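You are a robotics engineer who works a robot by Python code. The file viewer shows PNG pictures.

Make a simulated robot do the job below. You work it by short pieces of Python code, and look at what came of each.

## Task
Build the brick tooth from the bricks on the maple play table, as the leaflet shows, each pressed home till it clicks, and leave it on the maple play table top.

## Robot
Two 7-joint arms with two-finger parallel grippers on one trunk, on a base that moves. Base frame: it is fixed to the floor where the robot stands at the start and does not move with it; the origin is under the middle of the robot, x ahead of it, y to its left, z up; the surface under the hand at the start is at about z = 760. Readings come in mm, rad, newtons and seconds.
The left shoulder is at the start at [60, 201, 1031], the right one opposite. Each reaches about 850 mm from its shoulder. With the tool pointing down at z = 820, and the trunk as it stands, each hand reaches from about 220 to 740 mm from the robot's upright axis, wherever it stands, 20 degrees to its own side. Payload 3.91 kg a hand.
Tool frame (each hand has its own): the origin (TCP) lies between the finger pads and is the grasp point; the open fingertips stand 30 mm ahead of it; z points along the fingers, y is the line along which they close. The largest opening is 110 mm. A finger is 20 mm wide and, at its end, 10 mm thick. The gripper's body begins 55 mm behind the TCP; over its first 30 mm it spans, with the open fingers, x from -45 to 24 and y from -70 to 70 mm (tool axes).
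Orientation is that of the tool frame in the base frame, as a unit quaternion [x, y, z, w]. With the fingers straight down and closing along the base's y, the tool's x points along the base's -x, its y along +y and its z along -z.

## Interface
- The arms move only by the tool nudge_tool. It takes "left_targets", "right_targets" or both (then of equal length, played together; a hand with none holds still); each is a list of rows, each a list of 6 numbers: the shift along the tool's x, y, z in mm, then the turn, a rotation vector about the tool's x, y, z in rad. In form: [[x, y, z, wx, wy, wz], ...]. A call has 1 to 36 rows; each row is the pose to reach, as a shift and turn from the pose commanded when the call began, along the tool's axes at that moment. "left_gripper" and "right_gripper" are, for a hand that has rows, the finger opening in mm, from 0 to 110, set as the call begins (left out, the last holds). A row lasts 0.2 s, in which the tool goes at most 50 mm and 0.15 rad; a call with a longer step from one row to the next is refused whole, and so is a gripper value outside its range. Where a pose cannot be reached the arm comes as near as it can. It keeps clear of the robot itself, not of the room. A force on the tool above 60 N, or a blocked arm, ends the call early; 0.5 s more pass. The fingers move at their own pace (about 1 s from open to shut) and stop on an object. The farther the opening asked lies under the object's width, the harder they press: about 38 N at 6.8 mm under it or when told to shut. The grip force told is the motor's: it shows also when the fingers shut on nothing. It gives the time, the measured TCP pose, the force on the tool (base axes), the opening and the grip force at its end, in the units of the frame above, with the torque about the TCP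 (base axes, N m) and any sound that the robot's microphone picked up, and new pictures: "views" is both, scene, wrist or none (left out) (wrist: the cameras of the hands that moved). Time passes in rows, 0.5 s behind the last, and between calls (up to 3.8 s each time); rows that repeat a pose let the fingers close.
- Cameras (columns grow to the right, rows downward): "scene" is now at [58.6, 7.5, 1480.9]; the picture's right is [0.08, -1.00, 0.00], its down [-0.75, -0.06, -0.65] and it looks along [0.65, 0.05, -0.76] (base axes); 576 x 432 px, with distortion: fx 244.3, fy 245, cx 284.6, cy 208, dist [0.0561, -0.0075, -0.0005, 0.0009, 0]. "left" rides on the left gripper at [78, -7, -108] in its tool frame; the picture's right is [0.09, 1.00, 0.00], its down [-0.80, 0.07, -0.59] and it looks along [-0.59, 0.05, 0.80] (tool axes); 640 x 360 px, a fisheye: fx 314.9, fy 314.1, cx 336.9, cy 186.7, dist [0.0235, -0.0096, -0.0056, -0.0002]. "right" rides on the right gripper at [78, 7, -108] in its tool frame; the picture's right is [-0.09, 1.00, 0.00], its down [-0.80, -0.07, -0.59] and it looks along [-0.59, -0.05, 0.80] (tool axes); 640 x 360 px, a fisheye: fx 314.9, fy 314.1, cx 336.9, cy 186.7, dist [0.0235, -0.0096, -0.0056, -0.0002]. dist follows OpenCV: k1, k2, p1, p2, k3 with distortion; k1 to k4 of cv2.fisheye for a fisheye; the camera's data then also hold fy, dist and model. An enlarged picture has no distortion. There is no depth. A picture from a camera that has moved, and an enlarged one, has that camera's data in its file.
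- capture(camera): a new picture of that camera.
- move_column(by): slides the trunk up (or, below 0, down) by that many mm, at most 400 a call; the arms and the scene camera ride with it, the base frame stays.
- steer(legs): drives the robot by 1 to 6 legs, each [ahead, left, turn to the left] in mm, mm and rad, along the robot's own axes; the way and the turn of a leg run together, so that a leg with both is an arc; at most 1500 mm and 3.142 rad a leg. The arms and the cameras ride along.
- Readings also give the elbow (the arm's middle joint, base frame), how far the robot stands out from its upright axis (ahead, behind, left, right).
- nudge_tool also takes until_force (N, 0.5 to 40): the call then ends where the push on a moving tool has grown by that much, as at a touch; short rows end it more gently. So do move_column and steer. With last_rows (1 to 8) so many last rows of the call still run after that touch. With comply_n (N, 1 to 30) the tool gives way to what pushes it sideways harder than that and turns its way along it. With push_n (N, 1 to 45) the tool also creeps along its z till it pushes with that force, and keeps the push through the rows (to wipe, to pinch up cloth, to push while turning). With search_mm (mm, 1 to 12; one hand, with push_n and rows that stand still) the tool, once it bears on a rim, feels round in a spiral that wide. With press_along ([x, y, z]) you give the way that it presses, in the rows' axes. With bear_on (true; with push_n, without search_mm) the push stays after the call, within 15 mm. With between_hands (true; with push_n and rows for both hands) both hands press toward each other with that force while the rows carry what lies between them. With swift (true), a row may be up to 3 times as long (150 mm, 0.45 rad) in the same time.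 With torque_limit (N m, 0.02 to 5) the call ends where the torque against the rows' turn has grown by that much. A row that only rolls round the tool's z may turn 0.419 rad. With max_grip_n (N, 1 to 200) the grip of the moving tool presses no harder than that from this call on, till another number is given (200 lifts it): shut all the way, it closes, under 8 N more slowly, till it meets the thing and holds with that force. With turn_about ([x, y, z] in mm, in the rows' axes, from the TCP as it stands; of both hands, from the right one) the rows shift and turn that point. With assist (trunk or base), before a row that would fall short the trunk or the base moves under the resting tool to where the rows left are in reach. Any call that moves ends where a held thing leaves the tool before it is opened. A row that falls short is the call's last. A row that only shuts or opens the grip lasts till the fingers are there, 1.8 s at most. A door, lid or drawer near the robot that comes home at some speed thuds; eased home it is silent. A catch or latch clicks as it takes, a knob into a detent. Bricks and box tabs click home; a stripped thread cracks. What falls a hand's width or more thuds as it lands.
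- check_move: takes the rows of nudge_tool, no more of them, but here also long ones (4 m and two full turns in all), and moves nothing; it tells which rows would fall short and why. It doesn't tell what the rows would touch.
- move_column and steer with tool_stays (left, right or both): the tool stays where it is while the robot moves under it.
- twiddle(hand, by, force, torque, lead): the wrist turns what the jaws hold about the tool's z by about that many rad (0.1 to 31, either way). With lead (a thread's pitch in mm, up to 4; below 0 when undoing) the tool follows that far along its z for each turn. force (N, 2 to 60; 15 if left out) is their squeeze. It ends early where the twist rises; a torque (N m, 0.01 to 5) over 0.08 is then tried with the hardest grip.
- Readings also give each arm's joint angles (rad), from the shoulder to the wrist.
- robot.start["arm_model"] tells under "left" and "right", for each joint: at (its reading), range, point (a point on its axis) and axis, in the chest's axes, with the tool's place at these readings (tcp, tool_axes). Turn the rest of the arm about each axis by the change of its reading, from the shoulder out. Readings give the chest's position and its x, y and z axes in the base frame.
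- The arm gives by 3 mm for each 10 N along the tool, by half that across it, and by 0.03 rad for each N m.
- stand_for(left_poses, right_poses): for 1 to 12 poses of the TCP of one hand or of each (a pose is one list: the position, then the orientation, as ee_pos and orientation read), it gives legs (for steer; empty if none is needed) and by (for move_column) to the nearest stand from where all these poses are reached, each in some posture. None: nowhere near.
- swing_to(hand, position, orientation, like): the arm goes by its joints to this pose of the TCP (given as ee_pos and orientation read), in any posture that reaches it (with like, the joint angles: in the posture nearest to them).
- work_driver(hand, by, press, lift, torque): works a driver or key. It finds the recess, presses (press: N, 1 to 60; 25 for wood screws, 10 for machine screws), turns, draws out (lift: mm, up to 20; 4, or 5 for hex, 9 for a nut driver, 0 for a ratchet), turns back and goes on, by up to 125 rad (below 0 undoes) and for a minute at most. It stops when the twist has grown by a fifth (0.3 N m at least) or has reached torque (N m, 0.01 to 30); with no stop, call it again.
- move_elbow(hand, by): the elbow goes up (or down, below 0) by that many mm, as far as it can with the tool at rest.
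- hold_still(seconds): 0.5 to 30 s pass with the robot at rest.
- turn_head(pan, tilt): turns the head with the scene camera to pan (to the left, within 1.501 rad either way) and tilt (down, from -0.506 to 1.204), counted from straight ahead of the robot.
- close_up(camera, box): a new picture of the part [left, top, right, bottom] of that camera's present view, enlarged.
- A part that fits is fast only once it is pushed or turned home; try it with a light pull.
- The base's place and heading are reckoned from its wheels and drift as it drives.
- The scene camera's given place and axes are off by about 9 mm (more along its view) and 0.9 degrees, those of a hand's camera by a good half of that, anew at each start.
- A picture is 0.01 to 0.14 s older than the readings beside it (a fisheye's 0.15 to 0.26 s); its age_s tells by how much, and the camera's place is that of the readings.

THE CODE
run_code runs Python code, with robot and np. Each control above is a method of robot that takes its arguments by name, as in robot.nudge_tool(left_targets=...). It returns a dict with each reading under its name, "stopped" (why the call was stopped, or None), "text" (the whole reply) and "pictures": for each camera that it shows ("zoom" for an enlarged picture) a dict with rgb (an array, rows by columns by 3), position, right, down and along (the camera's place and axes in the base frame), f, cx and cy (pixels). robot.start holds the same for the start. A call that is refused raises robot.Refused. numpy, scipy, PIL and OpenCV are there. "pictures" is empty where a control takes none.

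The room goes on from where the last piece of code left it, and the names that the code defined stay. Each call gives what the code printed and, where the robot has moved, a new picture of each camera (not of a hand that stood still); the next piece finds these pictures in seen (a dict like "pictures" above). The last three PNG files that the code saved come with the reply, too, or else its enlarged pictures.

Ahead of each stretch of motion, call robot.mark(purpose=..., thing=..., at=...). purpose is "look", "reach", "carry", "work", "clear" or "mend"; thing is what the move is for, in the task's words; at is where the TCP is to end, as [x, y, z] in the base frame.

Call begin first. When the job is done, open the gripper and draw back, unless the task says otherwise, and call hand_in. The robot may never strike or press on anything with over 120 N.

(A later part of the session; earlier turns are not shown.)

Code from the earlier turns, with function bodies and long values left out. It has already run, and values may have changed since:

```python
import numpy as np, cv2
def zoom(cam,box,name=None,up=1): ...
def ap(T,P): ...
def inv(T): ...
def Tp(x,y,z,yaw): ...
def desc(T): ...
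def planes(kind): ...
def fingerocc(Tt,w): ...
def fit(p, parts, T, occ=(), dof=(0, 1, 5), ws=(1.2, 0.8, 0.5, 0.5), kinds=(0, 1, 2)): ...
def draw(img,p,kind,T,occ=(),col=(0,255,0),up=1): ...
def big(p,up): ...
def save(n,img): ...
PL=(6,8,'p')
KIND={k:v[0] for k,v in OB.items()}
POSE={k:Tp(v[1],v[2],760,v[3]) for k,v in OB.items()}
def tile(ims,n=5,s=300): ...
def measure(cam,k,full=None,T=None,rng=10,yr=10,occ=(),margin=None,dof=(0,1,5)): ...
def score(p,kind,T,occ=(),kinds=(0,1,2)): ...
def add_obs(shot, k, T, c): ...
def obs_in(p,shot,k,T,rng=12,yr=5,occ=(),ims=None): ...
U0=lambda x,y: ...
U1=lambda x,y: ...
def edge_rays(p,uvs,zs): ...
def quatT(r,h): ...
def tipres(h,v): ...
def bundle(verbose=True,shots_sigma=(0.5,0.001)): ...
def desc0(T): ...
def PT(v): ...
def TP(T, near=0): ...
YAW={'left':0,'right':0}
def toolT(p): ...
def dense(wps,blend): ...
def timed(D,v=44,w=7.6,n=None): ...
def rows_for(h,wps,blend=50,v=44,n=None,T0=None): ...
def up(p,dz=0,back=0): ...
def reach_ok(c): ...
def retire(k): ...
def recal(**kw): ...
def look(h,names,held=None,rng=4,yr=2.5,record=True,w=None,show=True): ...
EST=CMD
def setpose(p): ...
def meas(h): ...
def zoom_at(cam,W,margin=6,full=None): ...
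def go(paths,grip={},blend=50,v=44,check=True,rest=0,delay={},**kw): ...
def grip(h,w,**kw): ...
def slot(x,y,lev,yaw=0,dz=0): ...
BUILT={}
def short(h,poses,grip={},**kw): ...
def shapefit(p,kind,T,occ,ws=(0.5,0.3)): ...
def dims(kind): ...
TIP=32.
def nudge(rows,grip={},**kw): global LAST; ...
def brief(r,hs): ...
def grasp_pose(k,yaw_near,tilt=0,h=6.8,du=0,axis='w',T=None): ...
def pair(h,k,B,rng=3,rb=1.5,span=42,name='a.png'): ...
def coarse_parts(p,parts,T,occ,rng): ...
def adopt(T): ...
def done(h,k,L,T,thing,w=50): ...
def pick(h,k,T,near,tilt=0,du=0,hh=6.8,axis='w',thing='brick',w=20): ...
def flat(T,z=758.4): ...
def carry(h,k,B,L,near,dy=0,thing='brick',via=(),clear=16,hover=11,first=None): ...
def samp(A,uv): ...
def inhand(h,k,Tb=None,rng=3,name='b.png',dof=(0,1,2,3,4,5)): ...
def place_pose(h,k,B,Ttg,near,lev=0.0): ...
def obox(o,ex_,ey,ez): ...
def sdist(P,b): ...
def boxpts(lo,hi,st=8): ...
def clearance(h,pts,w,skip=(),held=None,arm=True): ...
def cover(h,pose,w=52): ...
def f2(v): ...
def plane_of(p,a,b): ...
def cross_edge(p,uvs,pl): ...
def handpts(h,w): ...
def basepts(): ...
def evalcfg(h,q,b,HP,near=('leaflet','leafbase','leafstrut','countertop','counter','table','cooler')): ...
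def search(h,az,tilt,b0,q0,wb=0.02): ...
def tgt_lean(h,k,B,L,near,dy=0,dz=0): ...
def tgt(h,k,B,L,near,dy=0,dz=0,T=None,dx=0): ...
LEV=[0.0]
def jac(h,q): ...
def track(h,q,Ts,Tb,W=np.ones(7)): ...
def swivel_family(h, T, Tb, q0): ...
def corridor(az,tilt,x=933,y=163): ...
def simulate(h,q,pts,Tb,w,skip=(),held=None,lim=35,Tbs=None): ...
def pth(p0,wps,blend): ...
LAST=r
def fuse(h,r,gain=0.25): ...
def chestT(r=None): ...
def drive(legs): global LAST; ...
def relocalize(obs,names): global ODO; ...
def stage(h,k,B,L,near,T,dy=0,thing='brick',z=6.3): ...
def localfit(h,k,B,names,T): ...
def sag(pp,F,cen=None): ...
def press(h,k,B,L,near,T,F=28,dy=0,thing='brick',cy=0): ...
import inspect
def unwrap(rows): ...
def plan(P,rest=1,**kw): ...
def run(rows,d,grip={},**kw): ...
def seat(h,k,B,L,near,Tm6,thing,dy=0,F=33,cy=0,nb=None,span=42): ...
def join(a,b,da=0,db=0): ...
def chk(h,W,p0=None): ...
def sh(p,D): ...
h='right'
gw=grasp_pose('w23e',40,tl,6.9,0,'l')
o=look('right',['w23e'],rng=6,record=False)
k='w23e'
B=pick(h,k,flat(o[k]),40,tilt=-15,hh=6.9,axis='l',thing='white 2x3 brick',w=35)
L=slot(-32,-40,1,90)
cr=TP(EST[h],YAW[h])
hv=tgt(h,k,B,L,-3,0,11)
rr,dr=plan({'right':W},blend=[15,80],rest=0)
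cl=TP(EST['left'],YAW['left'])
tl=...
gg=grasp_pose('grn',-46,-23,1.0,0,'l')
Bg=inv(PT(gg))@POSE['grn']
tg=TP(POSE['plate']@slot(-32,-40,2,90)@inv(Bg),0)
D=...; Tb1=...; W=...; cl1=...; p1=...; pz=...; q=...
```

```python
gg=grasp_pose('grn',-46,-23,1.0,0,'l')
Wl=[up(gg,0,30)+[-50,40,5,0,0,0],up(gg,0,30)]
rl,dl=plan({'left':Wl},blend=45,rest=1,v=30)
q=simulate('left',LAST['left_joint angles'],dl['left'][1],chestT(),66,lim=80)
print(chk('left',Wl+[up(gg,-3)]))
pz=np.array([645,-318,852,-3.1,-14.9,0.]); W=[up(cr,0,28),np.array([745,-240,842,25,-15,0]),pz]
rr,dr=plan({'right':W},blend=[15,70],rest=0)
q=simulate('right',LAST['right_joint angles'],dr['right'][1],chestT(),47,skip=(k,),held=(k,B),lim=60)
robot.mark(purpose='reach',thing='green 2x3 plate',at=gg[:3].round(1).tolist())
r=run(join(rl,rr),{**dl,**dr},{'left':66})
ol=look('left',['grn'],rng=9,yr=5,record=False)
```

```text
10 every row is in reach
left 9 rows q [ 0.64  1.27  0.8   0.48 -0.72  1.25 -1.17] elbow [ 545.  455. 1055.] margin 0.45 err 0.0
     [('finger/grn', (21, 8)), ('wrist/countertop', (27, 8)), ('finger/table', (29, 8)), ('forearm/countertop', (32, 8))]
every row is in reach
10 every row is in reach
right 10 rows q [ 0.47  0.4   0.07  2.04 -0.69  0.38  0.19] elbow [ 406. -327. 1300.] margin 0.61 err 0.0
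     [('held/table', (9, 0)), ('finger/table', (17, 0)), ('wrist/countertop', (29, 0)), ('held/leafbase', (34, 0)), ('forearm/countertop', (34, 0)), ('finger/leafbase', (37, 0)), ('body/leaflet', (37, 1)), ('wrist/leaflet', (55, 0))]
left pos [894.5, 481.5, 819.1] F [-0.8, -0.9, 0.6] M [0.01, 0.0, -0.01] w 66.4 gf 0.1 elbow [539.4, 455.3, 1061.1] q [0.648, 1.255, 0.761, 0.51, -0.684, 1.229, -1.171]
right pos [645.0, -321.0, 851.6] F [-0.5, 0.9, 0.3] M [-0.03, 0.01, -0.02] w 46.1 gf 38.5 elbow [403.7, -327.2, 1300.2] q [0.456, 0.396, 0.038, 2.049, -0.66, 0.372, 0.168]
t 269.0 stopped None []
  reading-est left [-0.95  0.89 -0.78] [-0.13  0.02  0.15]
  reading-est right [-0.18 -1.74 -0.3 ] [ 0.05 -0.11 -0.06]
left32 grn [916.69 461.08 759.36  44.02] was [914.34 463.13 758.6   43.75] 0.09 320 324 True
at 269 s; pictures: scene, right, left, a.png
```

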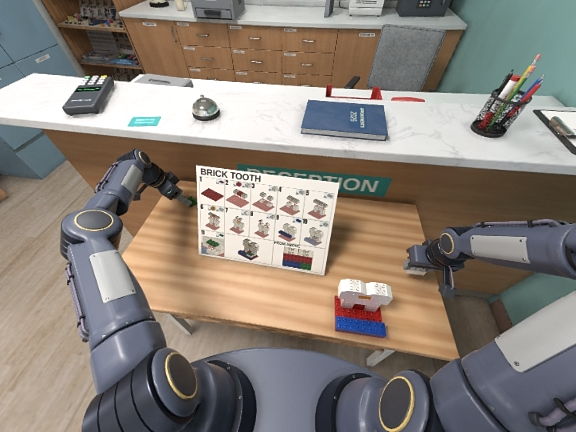

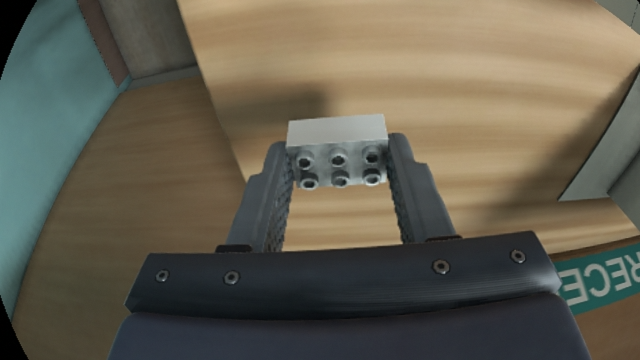

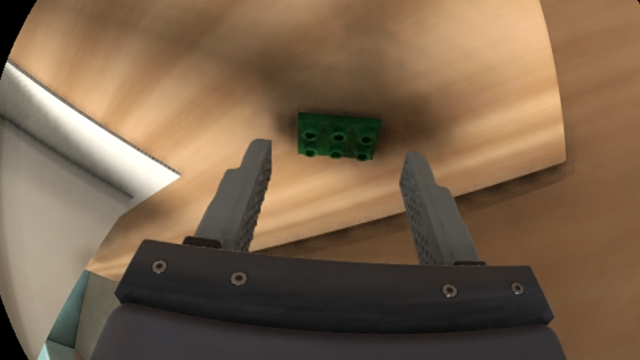

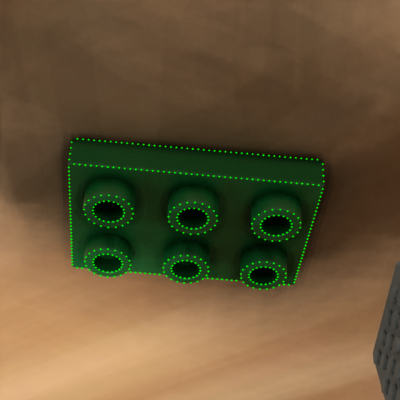

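```python
Tg=flat(ol['grn'],759.1); POSE['grn']=Tg
gg=grasp_pose('grn',-46,-23,0.0,-4.0,'l',T=Tg); cl=TP(EST['left'],YAW['left']); print(cl,gg)
print(chk('left',[up(gg,-2)]))
P_=[cl+(up(gg,3)-cl)*f for f in (0.2,0.45,0.7,0.88,1.0)]+[up(gg,1.6),up(gg,0.6),gg]
robot.mark(purpose='reach',thing='green 2x3 plate',at=gg[:3].round(1).tolist())
r=short('left',P_,until_force=4)
ol=look('left',['grn'],rng=3,record=False)
Bg=inv(EST['left'])@ol['grn']; print('tip clearance',[ap(inv(Bg),[x,y,TIP]).round(2) for x in(-10,10) for y in(-33,33)])
```

```text
[897.35 480.86 820.38 -46.29 -23.    -0.05] [910.78 467.2  792.46 -45.98 -23.     0.  ]
every row is in reach
left pos [907.5, 466.8, 791.6] F [-0.7, -1.1, -0.3] M [-0.01, 0.03, 0.0] w 66.4 gf 0.1 elbow [555.5, 438.7, 1037.3] q [0.599, 1.339, 0.745, 0.415, -0.686, 1.213, -1.18]
t 271.3 stopped None []
  reading-est left [-0.85  0.12 -0.52] [-0.11  0.03  0.04]
left33 grn [915.76 461.15 757.83  43.7 ] was [916.69 461.08 759.1   44.02] 0.09 322 323 True
tip clearance [array([-32.42, -13.91,   8.93]), array([ 33.58, -13.53,   8.96]), array([-32.52,   4.51,   1.12]), array([33.48,  4.88,  1.15])]
at 271 s; pictures: scene, left, a.png
```

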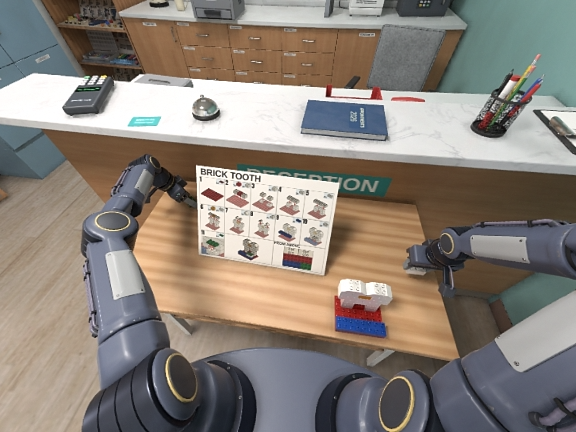

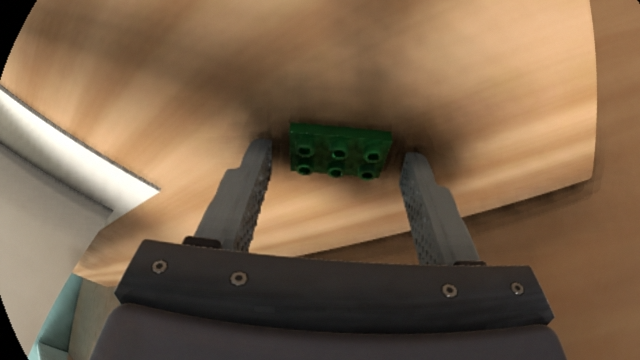

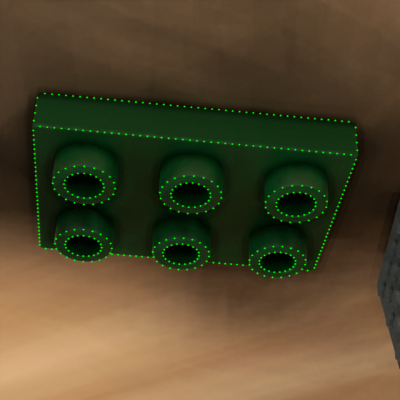

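```python
cl=TP(EST['left'],YAW['left']); p_=up(cl,-1.0)
r=short('left',[p_,p_,p_,p_],{'left':35})
Bl=inhand('left','grn',inv(EST['left'])@ol['grn'],name='c.png'); print('tip clearance',[ap(inv(Bl),[x,0,TIP]).round(2) for x in(-10,10)])
```

```text
left pos [907.9, 466.3, 791.5] F [-0.6, -0.3, 2.6] M [0.01, 0.01, 0.0] w 46.5 gf 37.9 elbow [556.6, 436.7, 1035.6] q [0.593, 1.342, 0.745, 0.405, -0.684, 1.218, -1.183]
t 272.8 stopped None []
held grn in tool [ 7.03  0.01 33.34] world [915.14 462.54 757.9   43.72  -0.23   0.18] 0.076 298 299
tip clearance [array([  0.1 , -15.13,   7.93]), array([-0.03,  3.26,  0.06])]
at 273 s; pictures: scene, left, c.png
```

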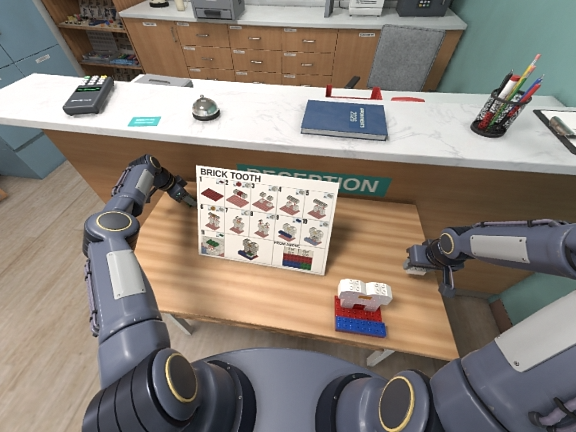

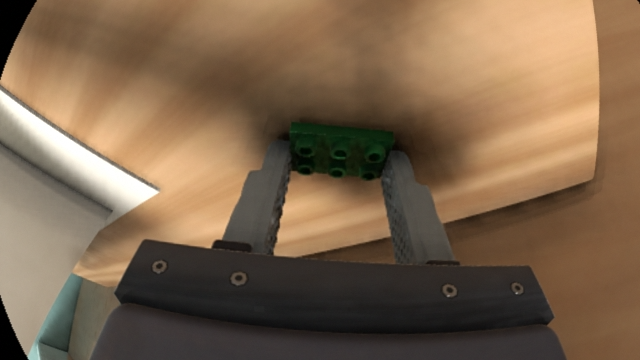

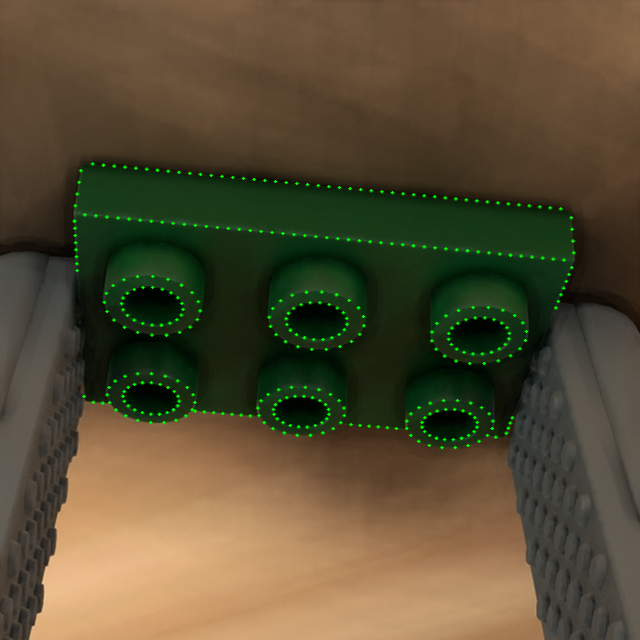

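```python
cl=TP(EST['left'],YAW['left'])
Wl=[up(cl,0,24),np.array([830,520,835,-44,-23,0]),np.array([715,505,860,-32,-23,0])]
rl,dl=plan({'left':Wl},blend=[14,60],rest=0,v=36)
q=simulate('left',LAST['left_joint angles'],dl['left'][1],chestT(),47,skip=('grn',),held=('grn',Bl),lim=80)
robot.mark(purpose='carry',thing='green 2x3 plate',at=Wl[-1][:3].round(1).tolist())
r=run(rl,dl)
Bl=inhand('left','grn',Bl,name='c.png')
robot.mark(purpose='carry',thing='white 2x3 brick',at=(EST['right'][:3,3]+[-130,0,0]).round(1).tolist())
r=drive([[-130,0,0]])
print(TP(EST['right'],YAW['right']),TP(EST['left'],YAW['left']),desc(chestT()))
```

```text
9 every row is in reach
left 9 rows q [ 1.18  0.73  0.8   1.5  -0.59  0.79 -0.87] elbow [ 373.  519. 1195.] margin 0.38 err 0.0
     [('finger/table', (8, 0)), ('held/table', (8, 0)), ('wrist/countertop', (29, 0)), ('forearm/countertop', (35, 0))]
left pos [712.6, 504.1, 858.4] F [-0.4, 0.0, 0.0] M [0.01, 0.0, -0.03] w 46.5 gf 38.1 elbow [366.0, 523.7, 1186.8] q [1.201, 0.745, 0.855, 1.508, -0.651, 0.805, -0.819]
t 275.1 stopped None []
  reading-est left [-0.04  0.09 -0.79] [-0.    0.27 -0.34]
held grn in tool [ 6.89  0.03 33.55] world [720.71 501.47 826.22  57.74  -0.15   0.15] 0.066 299 299
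left pos [583.3, 502.7, 860.3] F [0.3, -0.8, -0.2] M [0.01, 0.02, 0.04] w 46.5 gf 38.2 elbow [238.0, 520.0, 1186.7] q [1.201, 0.745, 0.855, 1.508, -0.651, 0.806, -0.82]
right pos [515.3, -321.1, 850.1] F [0.2, 0.1, 0.1] M [0.0, -0.03, -0.02] w 46.1 gf 37.9 elbow [272.5, -331.0, 1298.4] q [0.485, 0.4, 0.077, 2.047, -0.698, 0.379, 0.201]
t 276.7 stopped None []
[96.3, 32.0, 0.007] [97.9, 33.3, 1028.2]
  reading-est left [-128.46   -1.35    1.15] [ 0.03  0.2  -0.12]
  reading-est right [-129.57   -0.52   -0.57] [-0.01 -0.09 -0.05]
[ 515.38 -318.95  851.35   -3.03  -15.01    0.02] [586.53 503.68 860.95 -31.78 -22.73   0.11] [  98.84   36.22 1028.2     0.15    0.      0.  ]
at 277 s; pictures: scene, right, left, c.png
```

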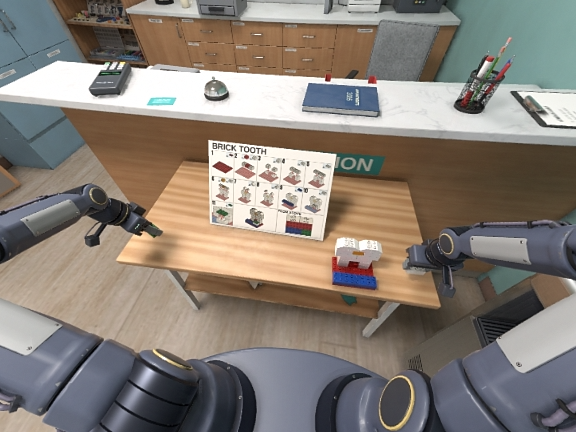

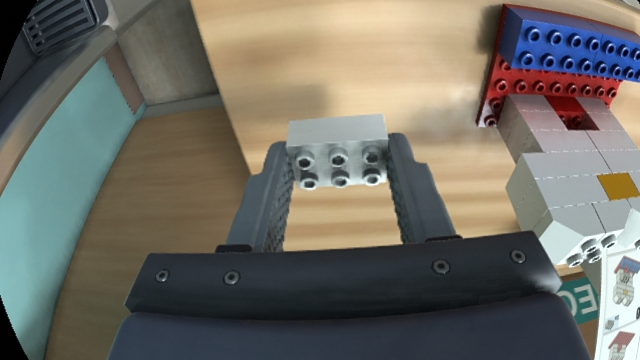

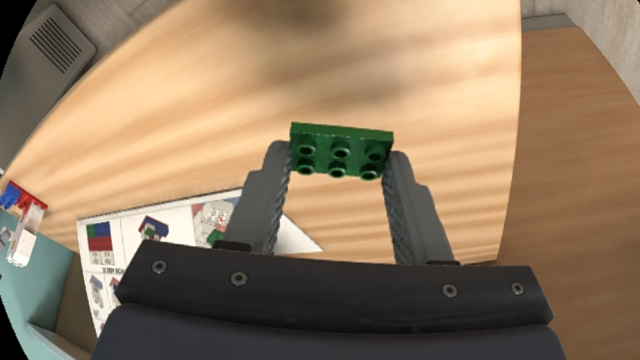

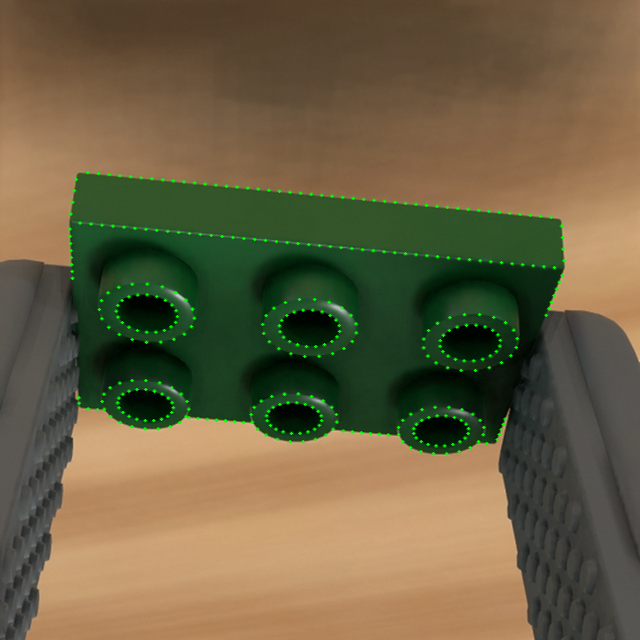

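```python
def model(h,rng=6,name='a.png'):
    Tt,full=meas(h); occ=fingerocc(Tt,LAST[h+'_gripper_width']+1); T=POSE['plate']; parts=[(PL,np.eye(4))]+[(KIND[j],L) for j,L in BUILT.items()]
    p=zoom_at(h,ap(T,np.array([[a,b,c] for a in(-50,50) for b in(-70,70) for c in(0,70)])),2,full)
    T=coarse_parts(p,parts,T,occ,rng); T,c=fit(p,parts,T,occ,dof=(0,1,2,5)); print('model',desc(T),round(c['rms'],3),len(c['P']),c['N'])
    img=big(p,1.5)
    for i,(kd,L) in enumerate(parts): draw(img,p,kd,T@L,occ+[(T@L2,planes(k2),k2) for j,(k2,L2) in enumerate(parts) if j!=i],up=1.5)
    save(name,img); return T
Tm=model('right'); print(desc(POSE['plate']))
z=zoom('scene',[205,170,335,245],'z.png',1.5)
z=zoom('scene',[320,228,395,298],'y.png',1.3)
```

```text
Traceback (most recent call last):
  File "code141", line 8, in <module>
    Tm=model('right'); print(desc(POSE['plate']))
  File "code141", line 4, in model
    T=coarse_parts(p,parts,T,occ,rng); T,c=fit(p,parts,T,occ,dof=(0,1,2,5)); print('model',desc(T),round(c['rms'],3),len(c['P']),c['N'])
  File "code45", line 19, in coarse_parts
    P,Tn,K=model(k,3,10); o=list(occ)+[(T@L2,planes(k2),k2) for j,(k2,L2) in enumerate(parts) if j!=i]
           ~~~~~^^^^^^^^
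  File "code141", line 2, in model
    Tt,full=meas(h); occ=fingerocc(Tt,LAST[h+'_gripper_width']+1); T=POSE['plate']; parts=[(PL,np.eye(4))]+[(KIND[j],L) for j,L in BUILT.items()]
            ~~~~^^^
Refused: no such camera
at 277 s; pictures: 1080_zoom.png
```

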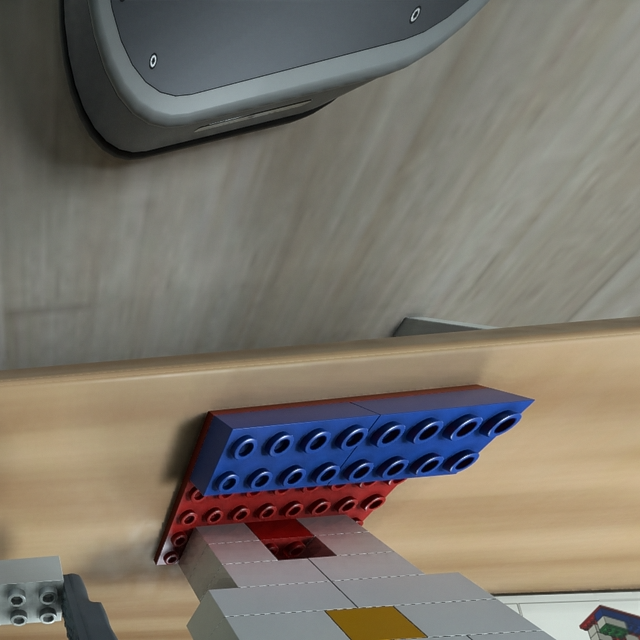

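```python
import linecache,gc,types
site=model
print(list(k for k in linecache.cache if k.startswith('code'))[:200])
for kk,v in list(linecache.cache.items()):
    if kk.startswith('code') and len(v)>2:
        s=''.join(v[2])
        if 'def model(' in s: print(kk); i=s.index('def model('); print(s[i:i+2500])
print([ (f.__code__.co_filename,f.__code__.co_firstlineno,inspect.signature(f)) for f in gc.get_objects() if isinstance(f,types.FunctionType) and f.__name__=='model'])
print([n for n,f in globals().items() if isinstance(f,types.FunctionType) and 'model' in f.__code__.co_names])
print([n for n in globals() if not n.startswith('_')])
```

```text
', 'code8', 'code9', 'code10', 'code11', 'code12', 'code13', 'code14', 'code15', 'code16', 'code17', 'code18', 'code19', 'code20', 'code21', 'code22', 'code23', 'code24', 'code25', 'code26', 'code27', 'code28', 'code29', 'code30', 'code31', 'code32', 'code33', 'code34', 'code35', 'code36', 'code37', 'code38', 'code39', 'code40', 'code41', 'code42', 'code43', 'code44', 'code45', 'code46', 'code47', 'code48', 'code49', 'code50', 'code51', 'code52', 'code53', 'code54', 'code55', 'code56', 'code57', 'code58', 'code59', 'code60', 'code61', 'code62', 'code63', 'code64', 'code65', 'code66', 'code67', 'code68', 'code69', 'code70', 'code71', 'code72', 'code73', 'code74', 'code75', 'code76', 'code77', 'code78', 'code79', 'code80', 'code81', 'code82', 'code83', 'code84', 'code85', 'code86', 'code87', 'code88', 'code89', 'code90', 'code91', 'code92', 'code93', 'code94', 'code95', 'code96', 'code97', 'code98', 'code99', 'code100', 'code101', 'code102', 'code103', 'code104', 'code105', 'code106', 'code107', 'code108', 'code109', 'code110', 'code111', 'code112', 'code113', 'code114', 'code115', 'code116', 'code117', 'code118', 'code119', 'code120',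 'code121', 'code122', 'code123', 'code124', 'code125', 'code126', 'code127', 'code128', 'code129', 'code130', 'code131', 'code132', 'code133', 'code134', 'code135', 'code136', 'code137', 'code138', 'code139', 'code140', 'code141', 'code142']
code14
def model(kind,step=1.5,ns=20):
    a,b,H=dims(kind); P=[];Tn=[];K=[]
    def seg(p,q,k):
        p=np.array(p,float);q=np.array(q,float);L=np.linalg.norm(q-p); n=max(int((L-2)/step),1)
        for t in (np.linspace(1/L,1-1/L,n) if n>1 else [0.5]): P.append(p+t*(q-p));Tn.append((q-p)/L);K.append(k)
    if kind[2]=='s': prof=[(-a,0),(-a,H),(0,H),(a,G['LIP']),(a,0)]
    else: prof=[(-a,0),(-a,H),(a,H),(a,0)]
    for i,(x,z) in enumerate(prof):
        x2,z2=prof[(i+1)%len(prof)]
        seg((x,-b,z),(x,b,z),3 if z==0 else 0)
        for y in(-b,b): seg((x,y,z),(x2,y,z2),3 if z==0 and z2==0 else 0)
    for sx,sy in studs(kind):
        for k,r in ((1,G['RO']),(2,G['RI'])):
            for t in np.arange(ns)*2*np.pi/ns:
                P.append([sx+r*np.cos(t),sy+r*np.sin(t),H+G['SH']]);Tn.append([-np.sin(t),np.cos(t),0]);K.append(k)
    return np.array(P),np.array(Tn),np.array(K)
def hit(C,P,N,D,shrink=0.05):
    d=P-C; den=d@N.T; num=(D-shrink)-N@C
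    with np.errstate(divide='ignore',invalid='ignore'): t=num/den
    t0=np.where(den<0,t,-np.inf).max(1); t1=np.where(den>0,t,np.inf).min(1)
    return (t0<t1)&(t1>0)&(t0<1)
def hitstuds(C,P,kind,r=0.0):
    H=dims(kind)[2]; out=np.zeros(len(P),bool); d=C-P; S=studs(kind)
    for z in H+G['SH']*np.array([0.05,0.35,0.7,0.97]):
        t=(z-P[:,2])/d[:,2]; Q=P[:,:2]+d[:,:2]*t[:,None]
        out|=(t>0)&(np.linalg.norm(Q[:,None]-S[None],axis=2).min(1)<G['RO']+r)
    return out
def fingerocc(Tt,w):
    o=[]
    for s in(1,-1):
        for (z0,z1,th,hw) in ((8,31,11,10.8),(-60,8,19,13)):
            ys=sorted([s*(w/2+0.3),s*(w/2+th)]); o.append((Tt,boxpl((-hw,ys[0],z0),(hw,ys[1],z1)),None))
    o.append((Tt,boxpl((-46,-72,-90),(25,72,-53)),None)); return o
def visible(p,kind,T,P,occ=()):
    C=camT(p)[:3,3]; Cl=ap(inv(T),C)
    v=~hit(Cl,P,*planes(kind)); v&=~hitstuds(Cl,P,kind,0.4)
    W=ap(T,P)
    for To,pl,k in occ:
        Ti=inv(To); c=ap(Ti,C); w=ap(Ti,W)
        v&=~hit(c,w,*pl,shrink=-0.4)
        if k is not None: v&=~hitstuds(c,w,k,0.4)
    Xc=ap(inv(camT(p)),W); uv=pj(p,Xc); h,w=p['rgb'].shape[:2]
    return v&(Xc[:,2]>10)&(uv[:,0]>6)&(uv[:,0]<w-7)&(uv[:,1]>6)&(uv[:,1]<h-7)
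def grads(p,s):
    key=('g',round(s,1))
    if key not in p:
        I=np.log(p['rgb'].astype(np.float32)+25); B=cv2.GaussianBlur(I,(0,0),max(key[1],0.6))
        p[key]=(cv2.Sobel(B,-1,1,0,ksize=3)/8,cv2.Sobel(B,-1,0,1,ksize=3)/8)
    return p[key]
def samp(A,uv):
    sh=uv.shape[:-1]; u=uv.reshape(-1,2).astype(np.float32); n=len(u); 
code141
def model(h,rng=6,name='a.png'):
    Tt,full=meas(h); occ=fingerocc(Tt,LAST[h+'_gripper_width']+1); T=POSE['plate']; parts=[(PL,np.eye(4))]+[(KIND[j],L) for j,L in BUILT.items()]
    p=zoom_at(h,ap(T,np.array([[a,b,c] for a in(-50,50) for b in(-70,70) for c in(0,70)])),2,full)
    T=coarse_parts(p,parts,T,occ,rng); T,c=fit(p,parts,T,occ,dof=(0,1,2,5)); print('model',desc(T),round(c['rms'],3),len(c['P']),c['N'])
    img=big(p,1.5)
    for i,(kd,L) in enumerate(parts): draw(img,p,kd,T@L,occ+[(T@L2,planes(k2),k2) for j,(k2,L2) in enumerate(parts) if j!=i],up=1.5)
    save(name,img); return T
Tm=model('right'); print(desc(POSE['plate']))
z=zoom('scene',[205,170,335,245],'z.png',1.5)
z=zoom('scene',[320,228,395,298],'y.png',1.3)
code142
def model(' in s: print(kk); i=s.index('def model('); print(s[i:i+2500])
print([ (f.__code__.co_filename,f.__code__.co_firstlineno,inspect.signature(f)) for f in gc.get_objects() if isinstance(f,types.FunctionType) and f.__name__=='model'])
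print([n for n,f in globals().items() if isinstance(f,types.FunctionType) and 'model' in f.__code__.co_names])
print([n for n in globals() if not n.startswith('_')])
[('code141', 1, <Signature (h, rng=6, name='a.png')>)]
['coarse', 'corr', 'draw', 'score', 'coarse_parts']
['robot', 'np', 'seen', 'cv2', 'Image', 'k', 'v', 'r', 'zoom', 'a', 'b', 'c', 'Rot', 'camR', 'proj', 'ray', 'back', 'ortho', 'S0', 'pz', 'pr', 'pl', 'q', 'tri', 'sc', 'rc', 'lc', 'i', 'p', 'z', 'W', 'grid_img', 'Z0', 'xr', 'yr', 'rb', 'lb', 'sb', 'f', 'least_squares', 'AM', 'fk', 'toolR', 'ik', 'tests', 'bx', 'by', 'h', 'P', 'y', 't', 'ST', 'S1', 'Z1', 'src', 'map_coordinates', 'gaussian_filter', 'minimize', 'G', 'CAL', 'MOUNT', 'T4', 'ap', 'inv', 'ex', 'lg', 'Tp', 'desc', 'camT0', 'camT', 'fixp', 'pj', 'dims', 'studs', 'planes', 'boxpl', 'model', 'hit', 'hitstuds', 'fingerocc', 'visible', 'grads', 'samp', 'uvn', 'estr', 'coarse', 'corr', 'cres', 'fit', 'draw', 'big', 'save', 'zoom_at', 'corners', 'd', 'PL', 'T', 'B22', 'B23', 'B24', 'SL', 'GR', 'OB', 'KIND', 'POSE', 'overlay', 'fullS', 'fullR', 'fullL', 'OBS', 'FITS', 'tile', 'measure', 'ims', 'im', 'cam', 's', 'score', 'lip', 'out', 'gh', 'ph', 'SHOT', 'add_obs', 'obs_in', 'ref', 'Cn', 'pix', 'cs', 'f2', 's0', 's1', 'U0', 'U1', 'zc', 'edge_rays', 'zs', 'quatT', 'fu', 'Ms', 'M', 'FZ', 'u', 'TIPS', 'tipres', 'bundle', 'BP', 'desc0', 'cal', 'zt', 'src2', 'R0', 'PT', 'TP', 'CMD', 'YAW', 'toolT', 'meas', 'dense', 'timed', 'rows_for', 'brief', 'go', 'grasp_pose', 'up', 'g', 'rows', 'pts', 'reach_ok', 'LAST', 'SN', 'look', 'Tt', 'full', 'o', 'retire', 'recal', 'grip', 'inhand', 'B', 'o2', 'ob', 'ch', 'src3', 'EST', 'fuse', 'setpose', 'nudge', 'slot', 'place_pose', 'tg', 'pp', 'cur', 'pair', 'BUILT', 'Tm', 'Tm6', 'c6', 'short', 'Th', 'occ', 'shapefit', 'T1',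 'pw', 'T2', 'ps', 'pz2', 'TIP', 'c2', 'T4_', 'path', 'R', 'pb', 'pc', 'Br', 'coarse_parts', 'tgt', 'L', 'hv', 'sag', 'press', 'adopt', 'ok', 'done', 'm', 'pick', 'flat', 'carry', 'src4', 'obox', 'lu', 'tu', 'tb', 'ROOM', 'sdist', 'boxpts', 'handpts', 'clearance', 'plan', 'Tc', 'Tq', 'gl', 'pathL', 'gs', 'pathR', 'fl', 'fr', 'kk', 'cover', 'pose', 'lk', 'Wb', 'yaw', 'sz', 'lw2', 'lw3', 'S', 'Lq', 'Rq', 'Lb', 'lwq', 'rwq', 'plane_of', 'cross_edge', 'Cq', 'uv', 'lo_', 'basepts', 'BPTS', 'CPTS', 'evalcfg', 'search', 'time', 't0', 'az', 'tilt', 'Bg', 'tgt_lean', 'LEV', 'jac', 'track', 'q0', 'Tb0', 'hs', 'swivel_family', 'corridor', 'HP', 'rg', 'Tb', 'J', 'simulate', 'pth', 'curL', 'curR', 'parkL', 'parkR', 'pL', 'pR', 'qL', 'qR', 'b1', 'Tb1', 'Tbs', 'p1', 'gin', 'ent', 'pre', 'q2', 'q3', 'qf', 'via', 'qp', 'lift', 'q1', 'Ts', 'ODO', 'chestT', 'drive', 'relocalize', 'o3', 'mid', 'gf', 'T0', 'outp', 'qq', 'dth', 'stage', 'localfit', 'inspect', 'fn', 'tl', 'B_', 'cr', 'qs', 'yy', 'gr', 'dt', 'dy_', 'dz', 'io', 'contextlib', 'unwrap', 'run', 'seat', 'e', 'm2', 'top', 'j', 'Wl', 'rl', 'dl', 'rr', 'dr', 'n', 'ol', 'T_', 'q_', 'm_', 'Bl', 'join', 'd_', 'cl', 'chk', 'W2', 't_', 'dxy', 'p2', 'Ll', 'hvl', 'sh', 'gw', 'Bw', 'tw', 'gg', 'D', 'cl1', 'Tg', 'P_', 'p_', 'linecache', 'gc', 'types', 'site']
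at 277 s; pictures: none, as the robot has not moved
```

```python
s=''.join(linecache.cache['code14'][2]); exec(s[s.index('def model('):s.index('def hit(')])
Tm=site('right'); print(desc(POSE['plate']))
z=zoom('scene',[205,170,335,245],'z.png',1.5)
z=zoom('scene',[320,228,395,298],'y.png',1.3)
```

```text
model [ 523.01 -151.92  760.46   -3.57    0.      0.  ] 0.315 1697 1780
[ 521.1  -151.31  759.2    -3.46    0.      0.  ]
at 277 s; pictures: a.png, z.png, y.png
```

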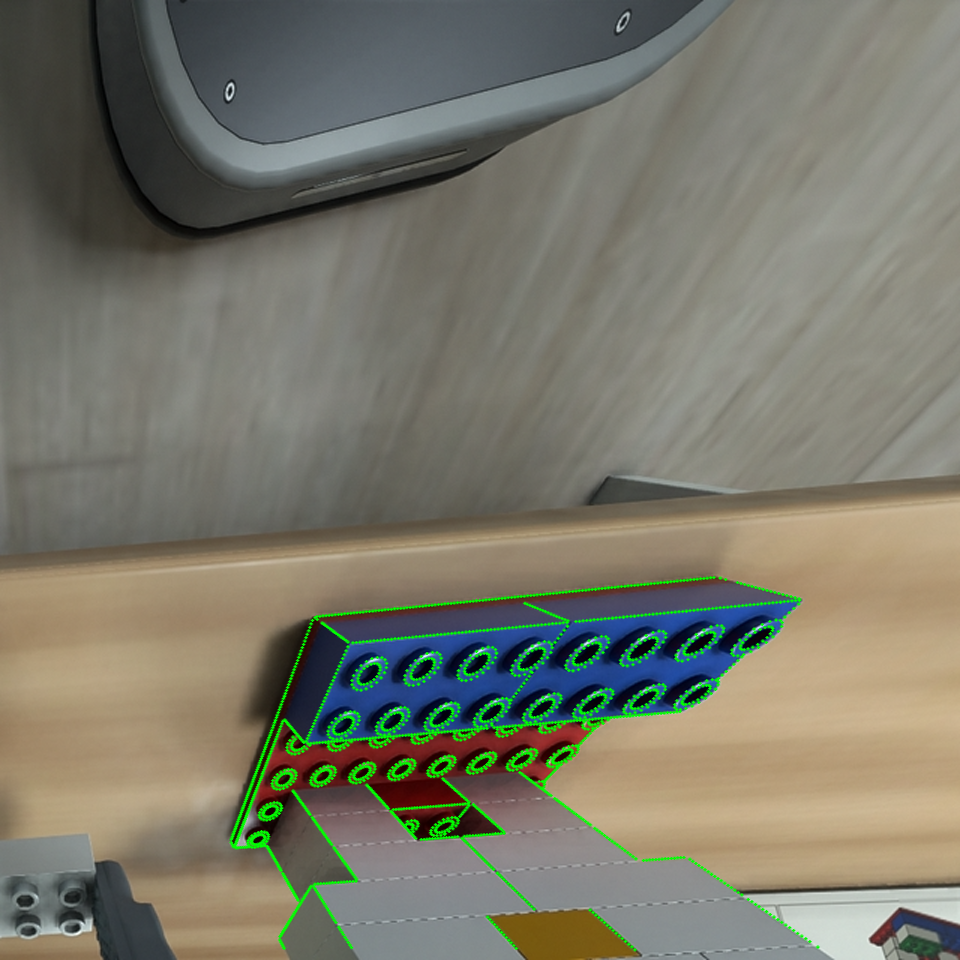

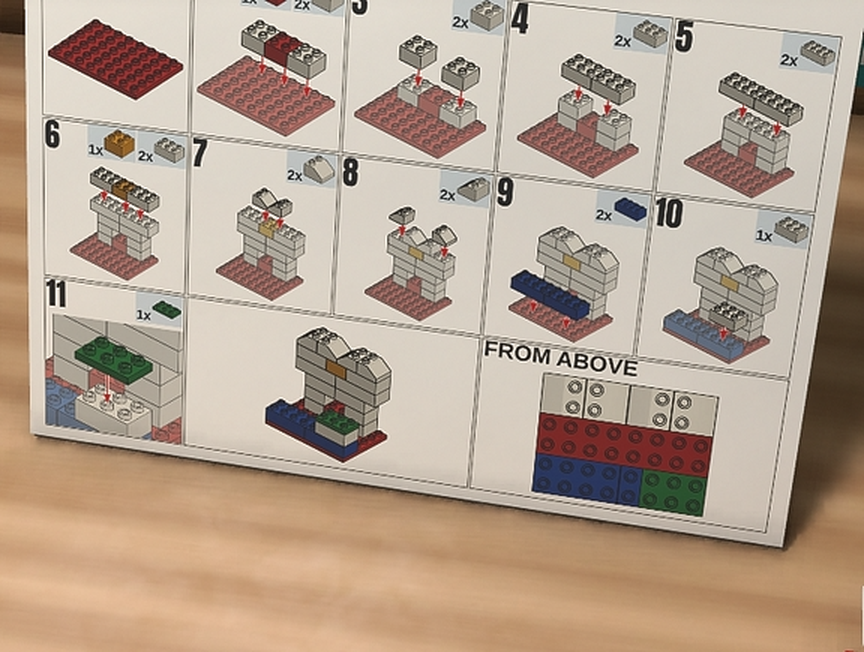

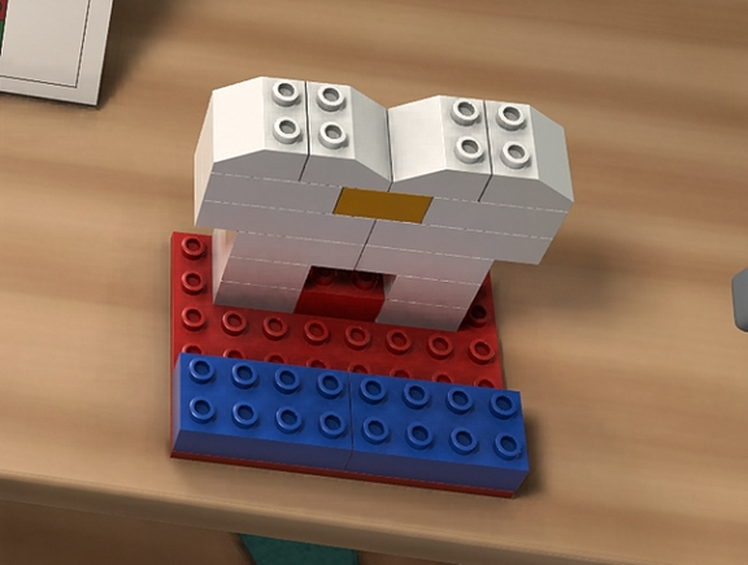

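```python
d_=desc0(Tm); adopt(Tp(d_[0],d_[1],759.5,d_[3]))
h='right';k='w23e'; L=slot(-32,-40,1,90); B=inhand(h,k,B,name=None)
cr=TP(EST[h],YAW[h]); hv=tgt(h,k,B,L,-3,0,11); print(cr,hv)
rr,dr=plan({'right':[up(hv,12)+[-3,-85,0,0,0,0],up(hv,10)+[0,-8,0,0,0,0],hv]},blend=[30,10],rest=2,v=30)
q=simulate('right',LAST['right_joint angles'],dr['right'][1],chestT(),47,skip=(k,),held=(k,B),lim=40)
cl=TP(EST['left'],YAW['left']); pw_=np.array([505,150,865,-3.5,-22.8,0.])
rl,dl=plan({'left':[pw_]},rest=0,v=40)
q=simulate('left',LAST['left_joint angles'],dl['left'][1],chestT(),47,skip=('grn',),held=('grn',Bl),lim=80)
rows=join(rl,rr,0,max(0,len(rl['left'])-len(rr['right'])+3)); t_=robot.check_move(**{a+'_targets':x for a,x in rows.items()})['text']; print(t_); assert 'every row' in t_
robot.mark(purpose='carry',thing='white 2x3 brick',at=tgt(h,k,B,L,-3)[:3].round(1).tolist())
r=run(rows,{**dl,**dr})
B,Tm,Tm6=pair(h,k,B,rng=4,span=56)
```

```text
held w23e in tool [ 1.89  0.04 42.32] world [ 524.51 -319.41  809.99  -93.35    0.17    0.3 ] 0.088 315 315
[ 515.38 -318.95  851.35   -3.03  -15.01    0.02] [ 479.46 -189.37  836.37   -3.25  -15.01    0.02]
10 every row is in reach
right 8 rows q [-0.2   0.49 -0.3   2.29 -1.14  0.22  1.06] elbow [ 312. -239. 1320.] margin 0.36 err 0.0
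     [('held/bla', (6, 7)), ('finger/bla', (14, 7)), ('finger/blb', (16, 7)), ('held/blb', (18, 7)), ('held/plate', (26, 7)), ('held/w24a', (31, 4)), ('held/w22c', (32, 5)), ('held/w23a', (32, 5)), ('body/slb', (33, 7)), ('body/slc', (33, 7))]
12 every row is in reach
left 12 rows q [-0.24  0.55  0.08  2.24 -1.5   0.45  1.59] elbow [ 328.  297. 1314.] margin 0.41 err 0.0
     [('finger/table', (69, 0)), ('held/table', (69, 0))]
every row is in reach
left pos [503.7, 147.7, 863.4] F [0.0, 0.1, -0.4] M [-0.02, 0.02, 0.02] w 46.5 gf 38.3 elbow [330.5, 302.2, 1309.2] q [-0.194, 0.555, 0.143, 2.253, -1.538, 0.482, 1.618]
right pos [479.0, -191.8, 835.8] F [-0.8, -0.7, 0.3] M [0.04, 0.0, -0.03] w 46.1 gf 37.4 elbow [313.8, -239.9, 1319.8] q [-0.22, 0.485, -0.333, 2.297, -1.133, 0.204, 1.051]
t 280.5 stopped None []
  reading-est left [ 0.49 -0.1  -0.93] [-0.1  -0.03  0.24]
  reading-est right [-0.18 -0.96 -0.44] [-0.02  0.02 -0.19]
held w23e in tool [ 1.91 -0.   42.4 ] world [ 488.54 -190.14  794.81  -93.53    0.13    0.29] 0.079 315 315
model [ 523.67 -151.97  759.64   -3.58] 0.16 543 548 6dof [ 523.69 -151.92  759.58   -3.56    0.02    0.08] 0.151
brick in model [-32.68 -40.29  35.17 -89.95   0.13   0.29] 6dof [-32.73 -40.28  35.26 -89.97   0.05   0.31]
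at 280 s; pictures: scene, right, left, a.png
```

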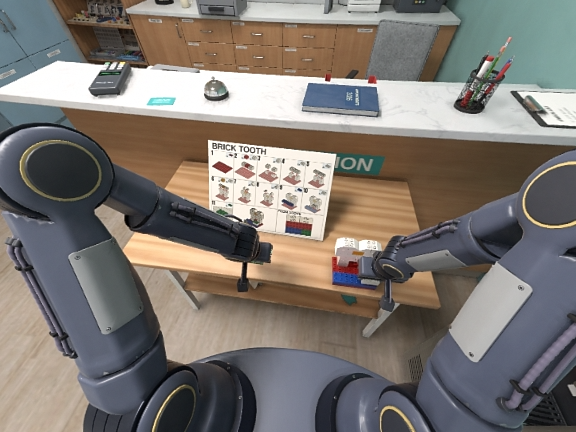

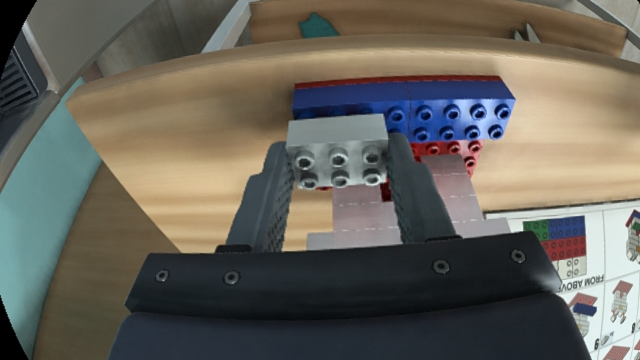

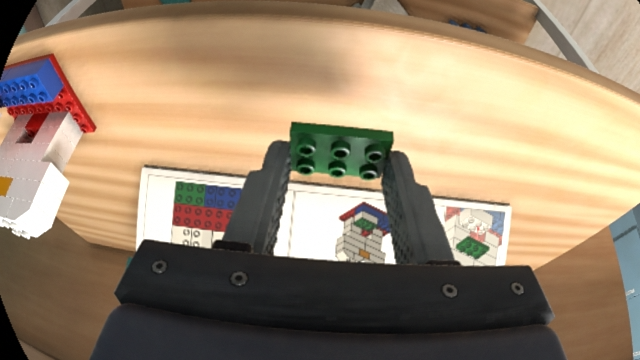

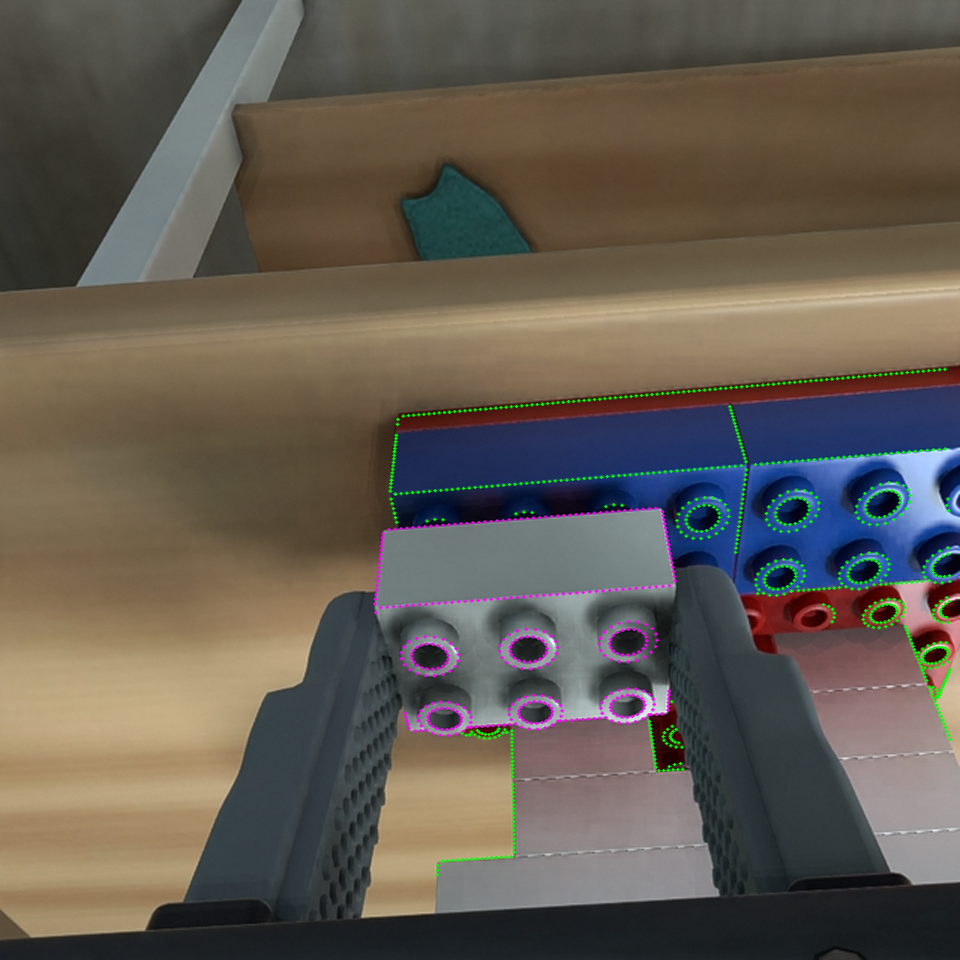

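```python
adopt(Tm6)
LEV[0]=0.4; stage(h,k,B,L,-3,Tm6,dy=0,thing='white 2x3 brick',z=5.9); LEV[0]=0
B,Tm,Tm6=pair(h,k,B,rng=1.5,span=56); T_=localfit(h,k,B,['bla','blb'],Tm6)
e=desc(inv(Tm6@L)@EST[h]@B); print(e)
if abs(e[0])<0.8 and abs(e[1])<0.8 and e[2]>4.5:
    r,ok=press(h,k,B,L,-3,Tm6,F=33,dy=0,thing='white 2x3 brick'); print(ok)
    B,Tm,Tm6=pair(h,k,B,rng=1.5,span=56)
```

```text
right pos [480.6, -191.3, 831.6] F [-0.1, -0.5, 0.0] M [-0.02, -0.01, -0.02] w 46.1 gf 38.0 elbow [322.0, -229.6, 1319.9] q [-0.244, 0.51, -0.365, 2.295, -1.157, 0.178, 1.084]
t 281.7 stopped None []
  reading-est right [ 0.79 -0.35  0.15] [-0.01 -0.13 -0.12]
held w23e in tool [ 1.88  0.01 42.43] world [ 489.54 -189.98  789.96  -93.52    0.13    0.23] 0.083 315 315
model [ 523.71 -152.49  758.92   -3.62] 0.167 541 547 6dof [ 523.56 -152.46  758.95   -3.59    0.14    0.1 ] 0.157
brick in model [-31.73 -39.58  31.04 -89.89   0.13   0.23] 6dof [-31.68 -39.52  31.   -89.93   0.04   0.37]
local ['bla', 'blb'] [-31.75 -39.56  31.06 -89.94   0.04   0.37] 0.114 523 524
[   0.48   -0.32    6.5  -179.93    0.04    0.37]
right pos [479.5, -191.4, 825.6] F [0.6, -1.7, 2.2] M [-0.05, 0.05, -0.03] w 46.1 gf 37.5 elbow [324.1, -223.6, 1316.7] q [-0.271, 0.538, -0.403, 2.292, -1.182, 0.15, 1.124]
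t 284.2 stopped None ['heard: click']
True
held w23e in tool [ 1.93  0.   42.38] world [ 489.15 -190.43  783.07  -93.59    0.14    0.12] 0.086 315 315
model [ 523.64 -152.57  758.65   -3.59] 0.154 424 429 6dof [ 523.6  -152.48  758.68   -3.54   -0.01    0.23] 0.135
brick in model [-32.05 -39.95  24.41 -89.99   0.14   0.12] 6dof [-32.03 -39.91  24.56 -90.05  -0.1    0.1 ]
at 284 s; pictures: scene, right, a.png
```

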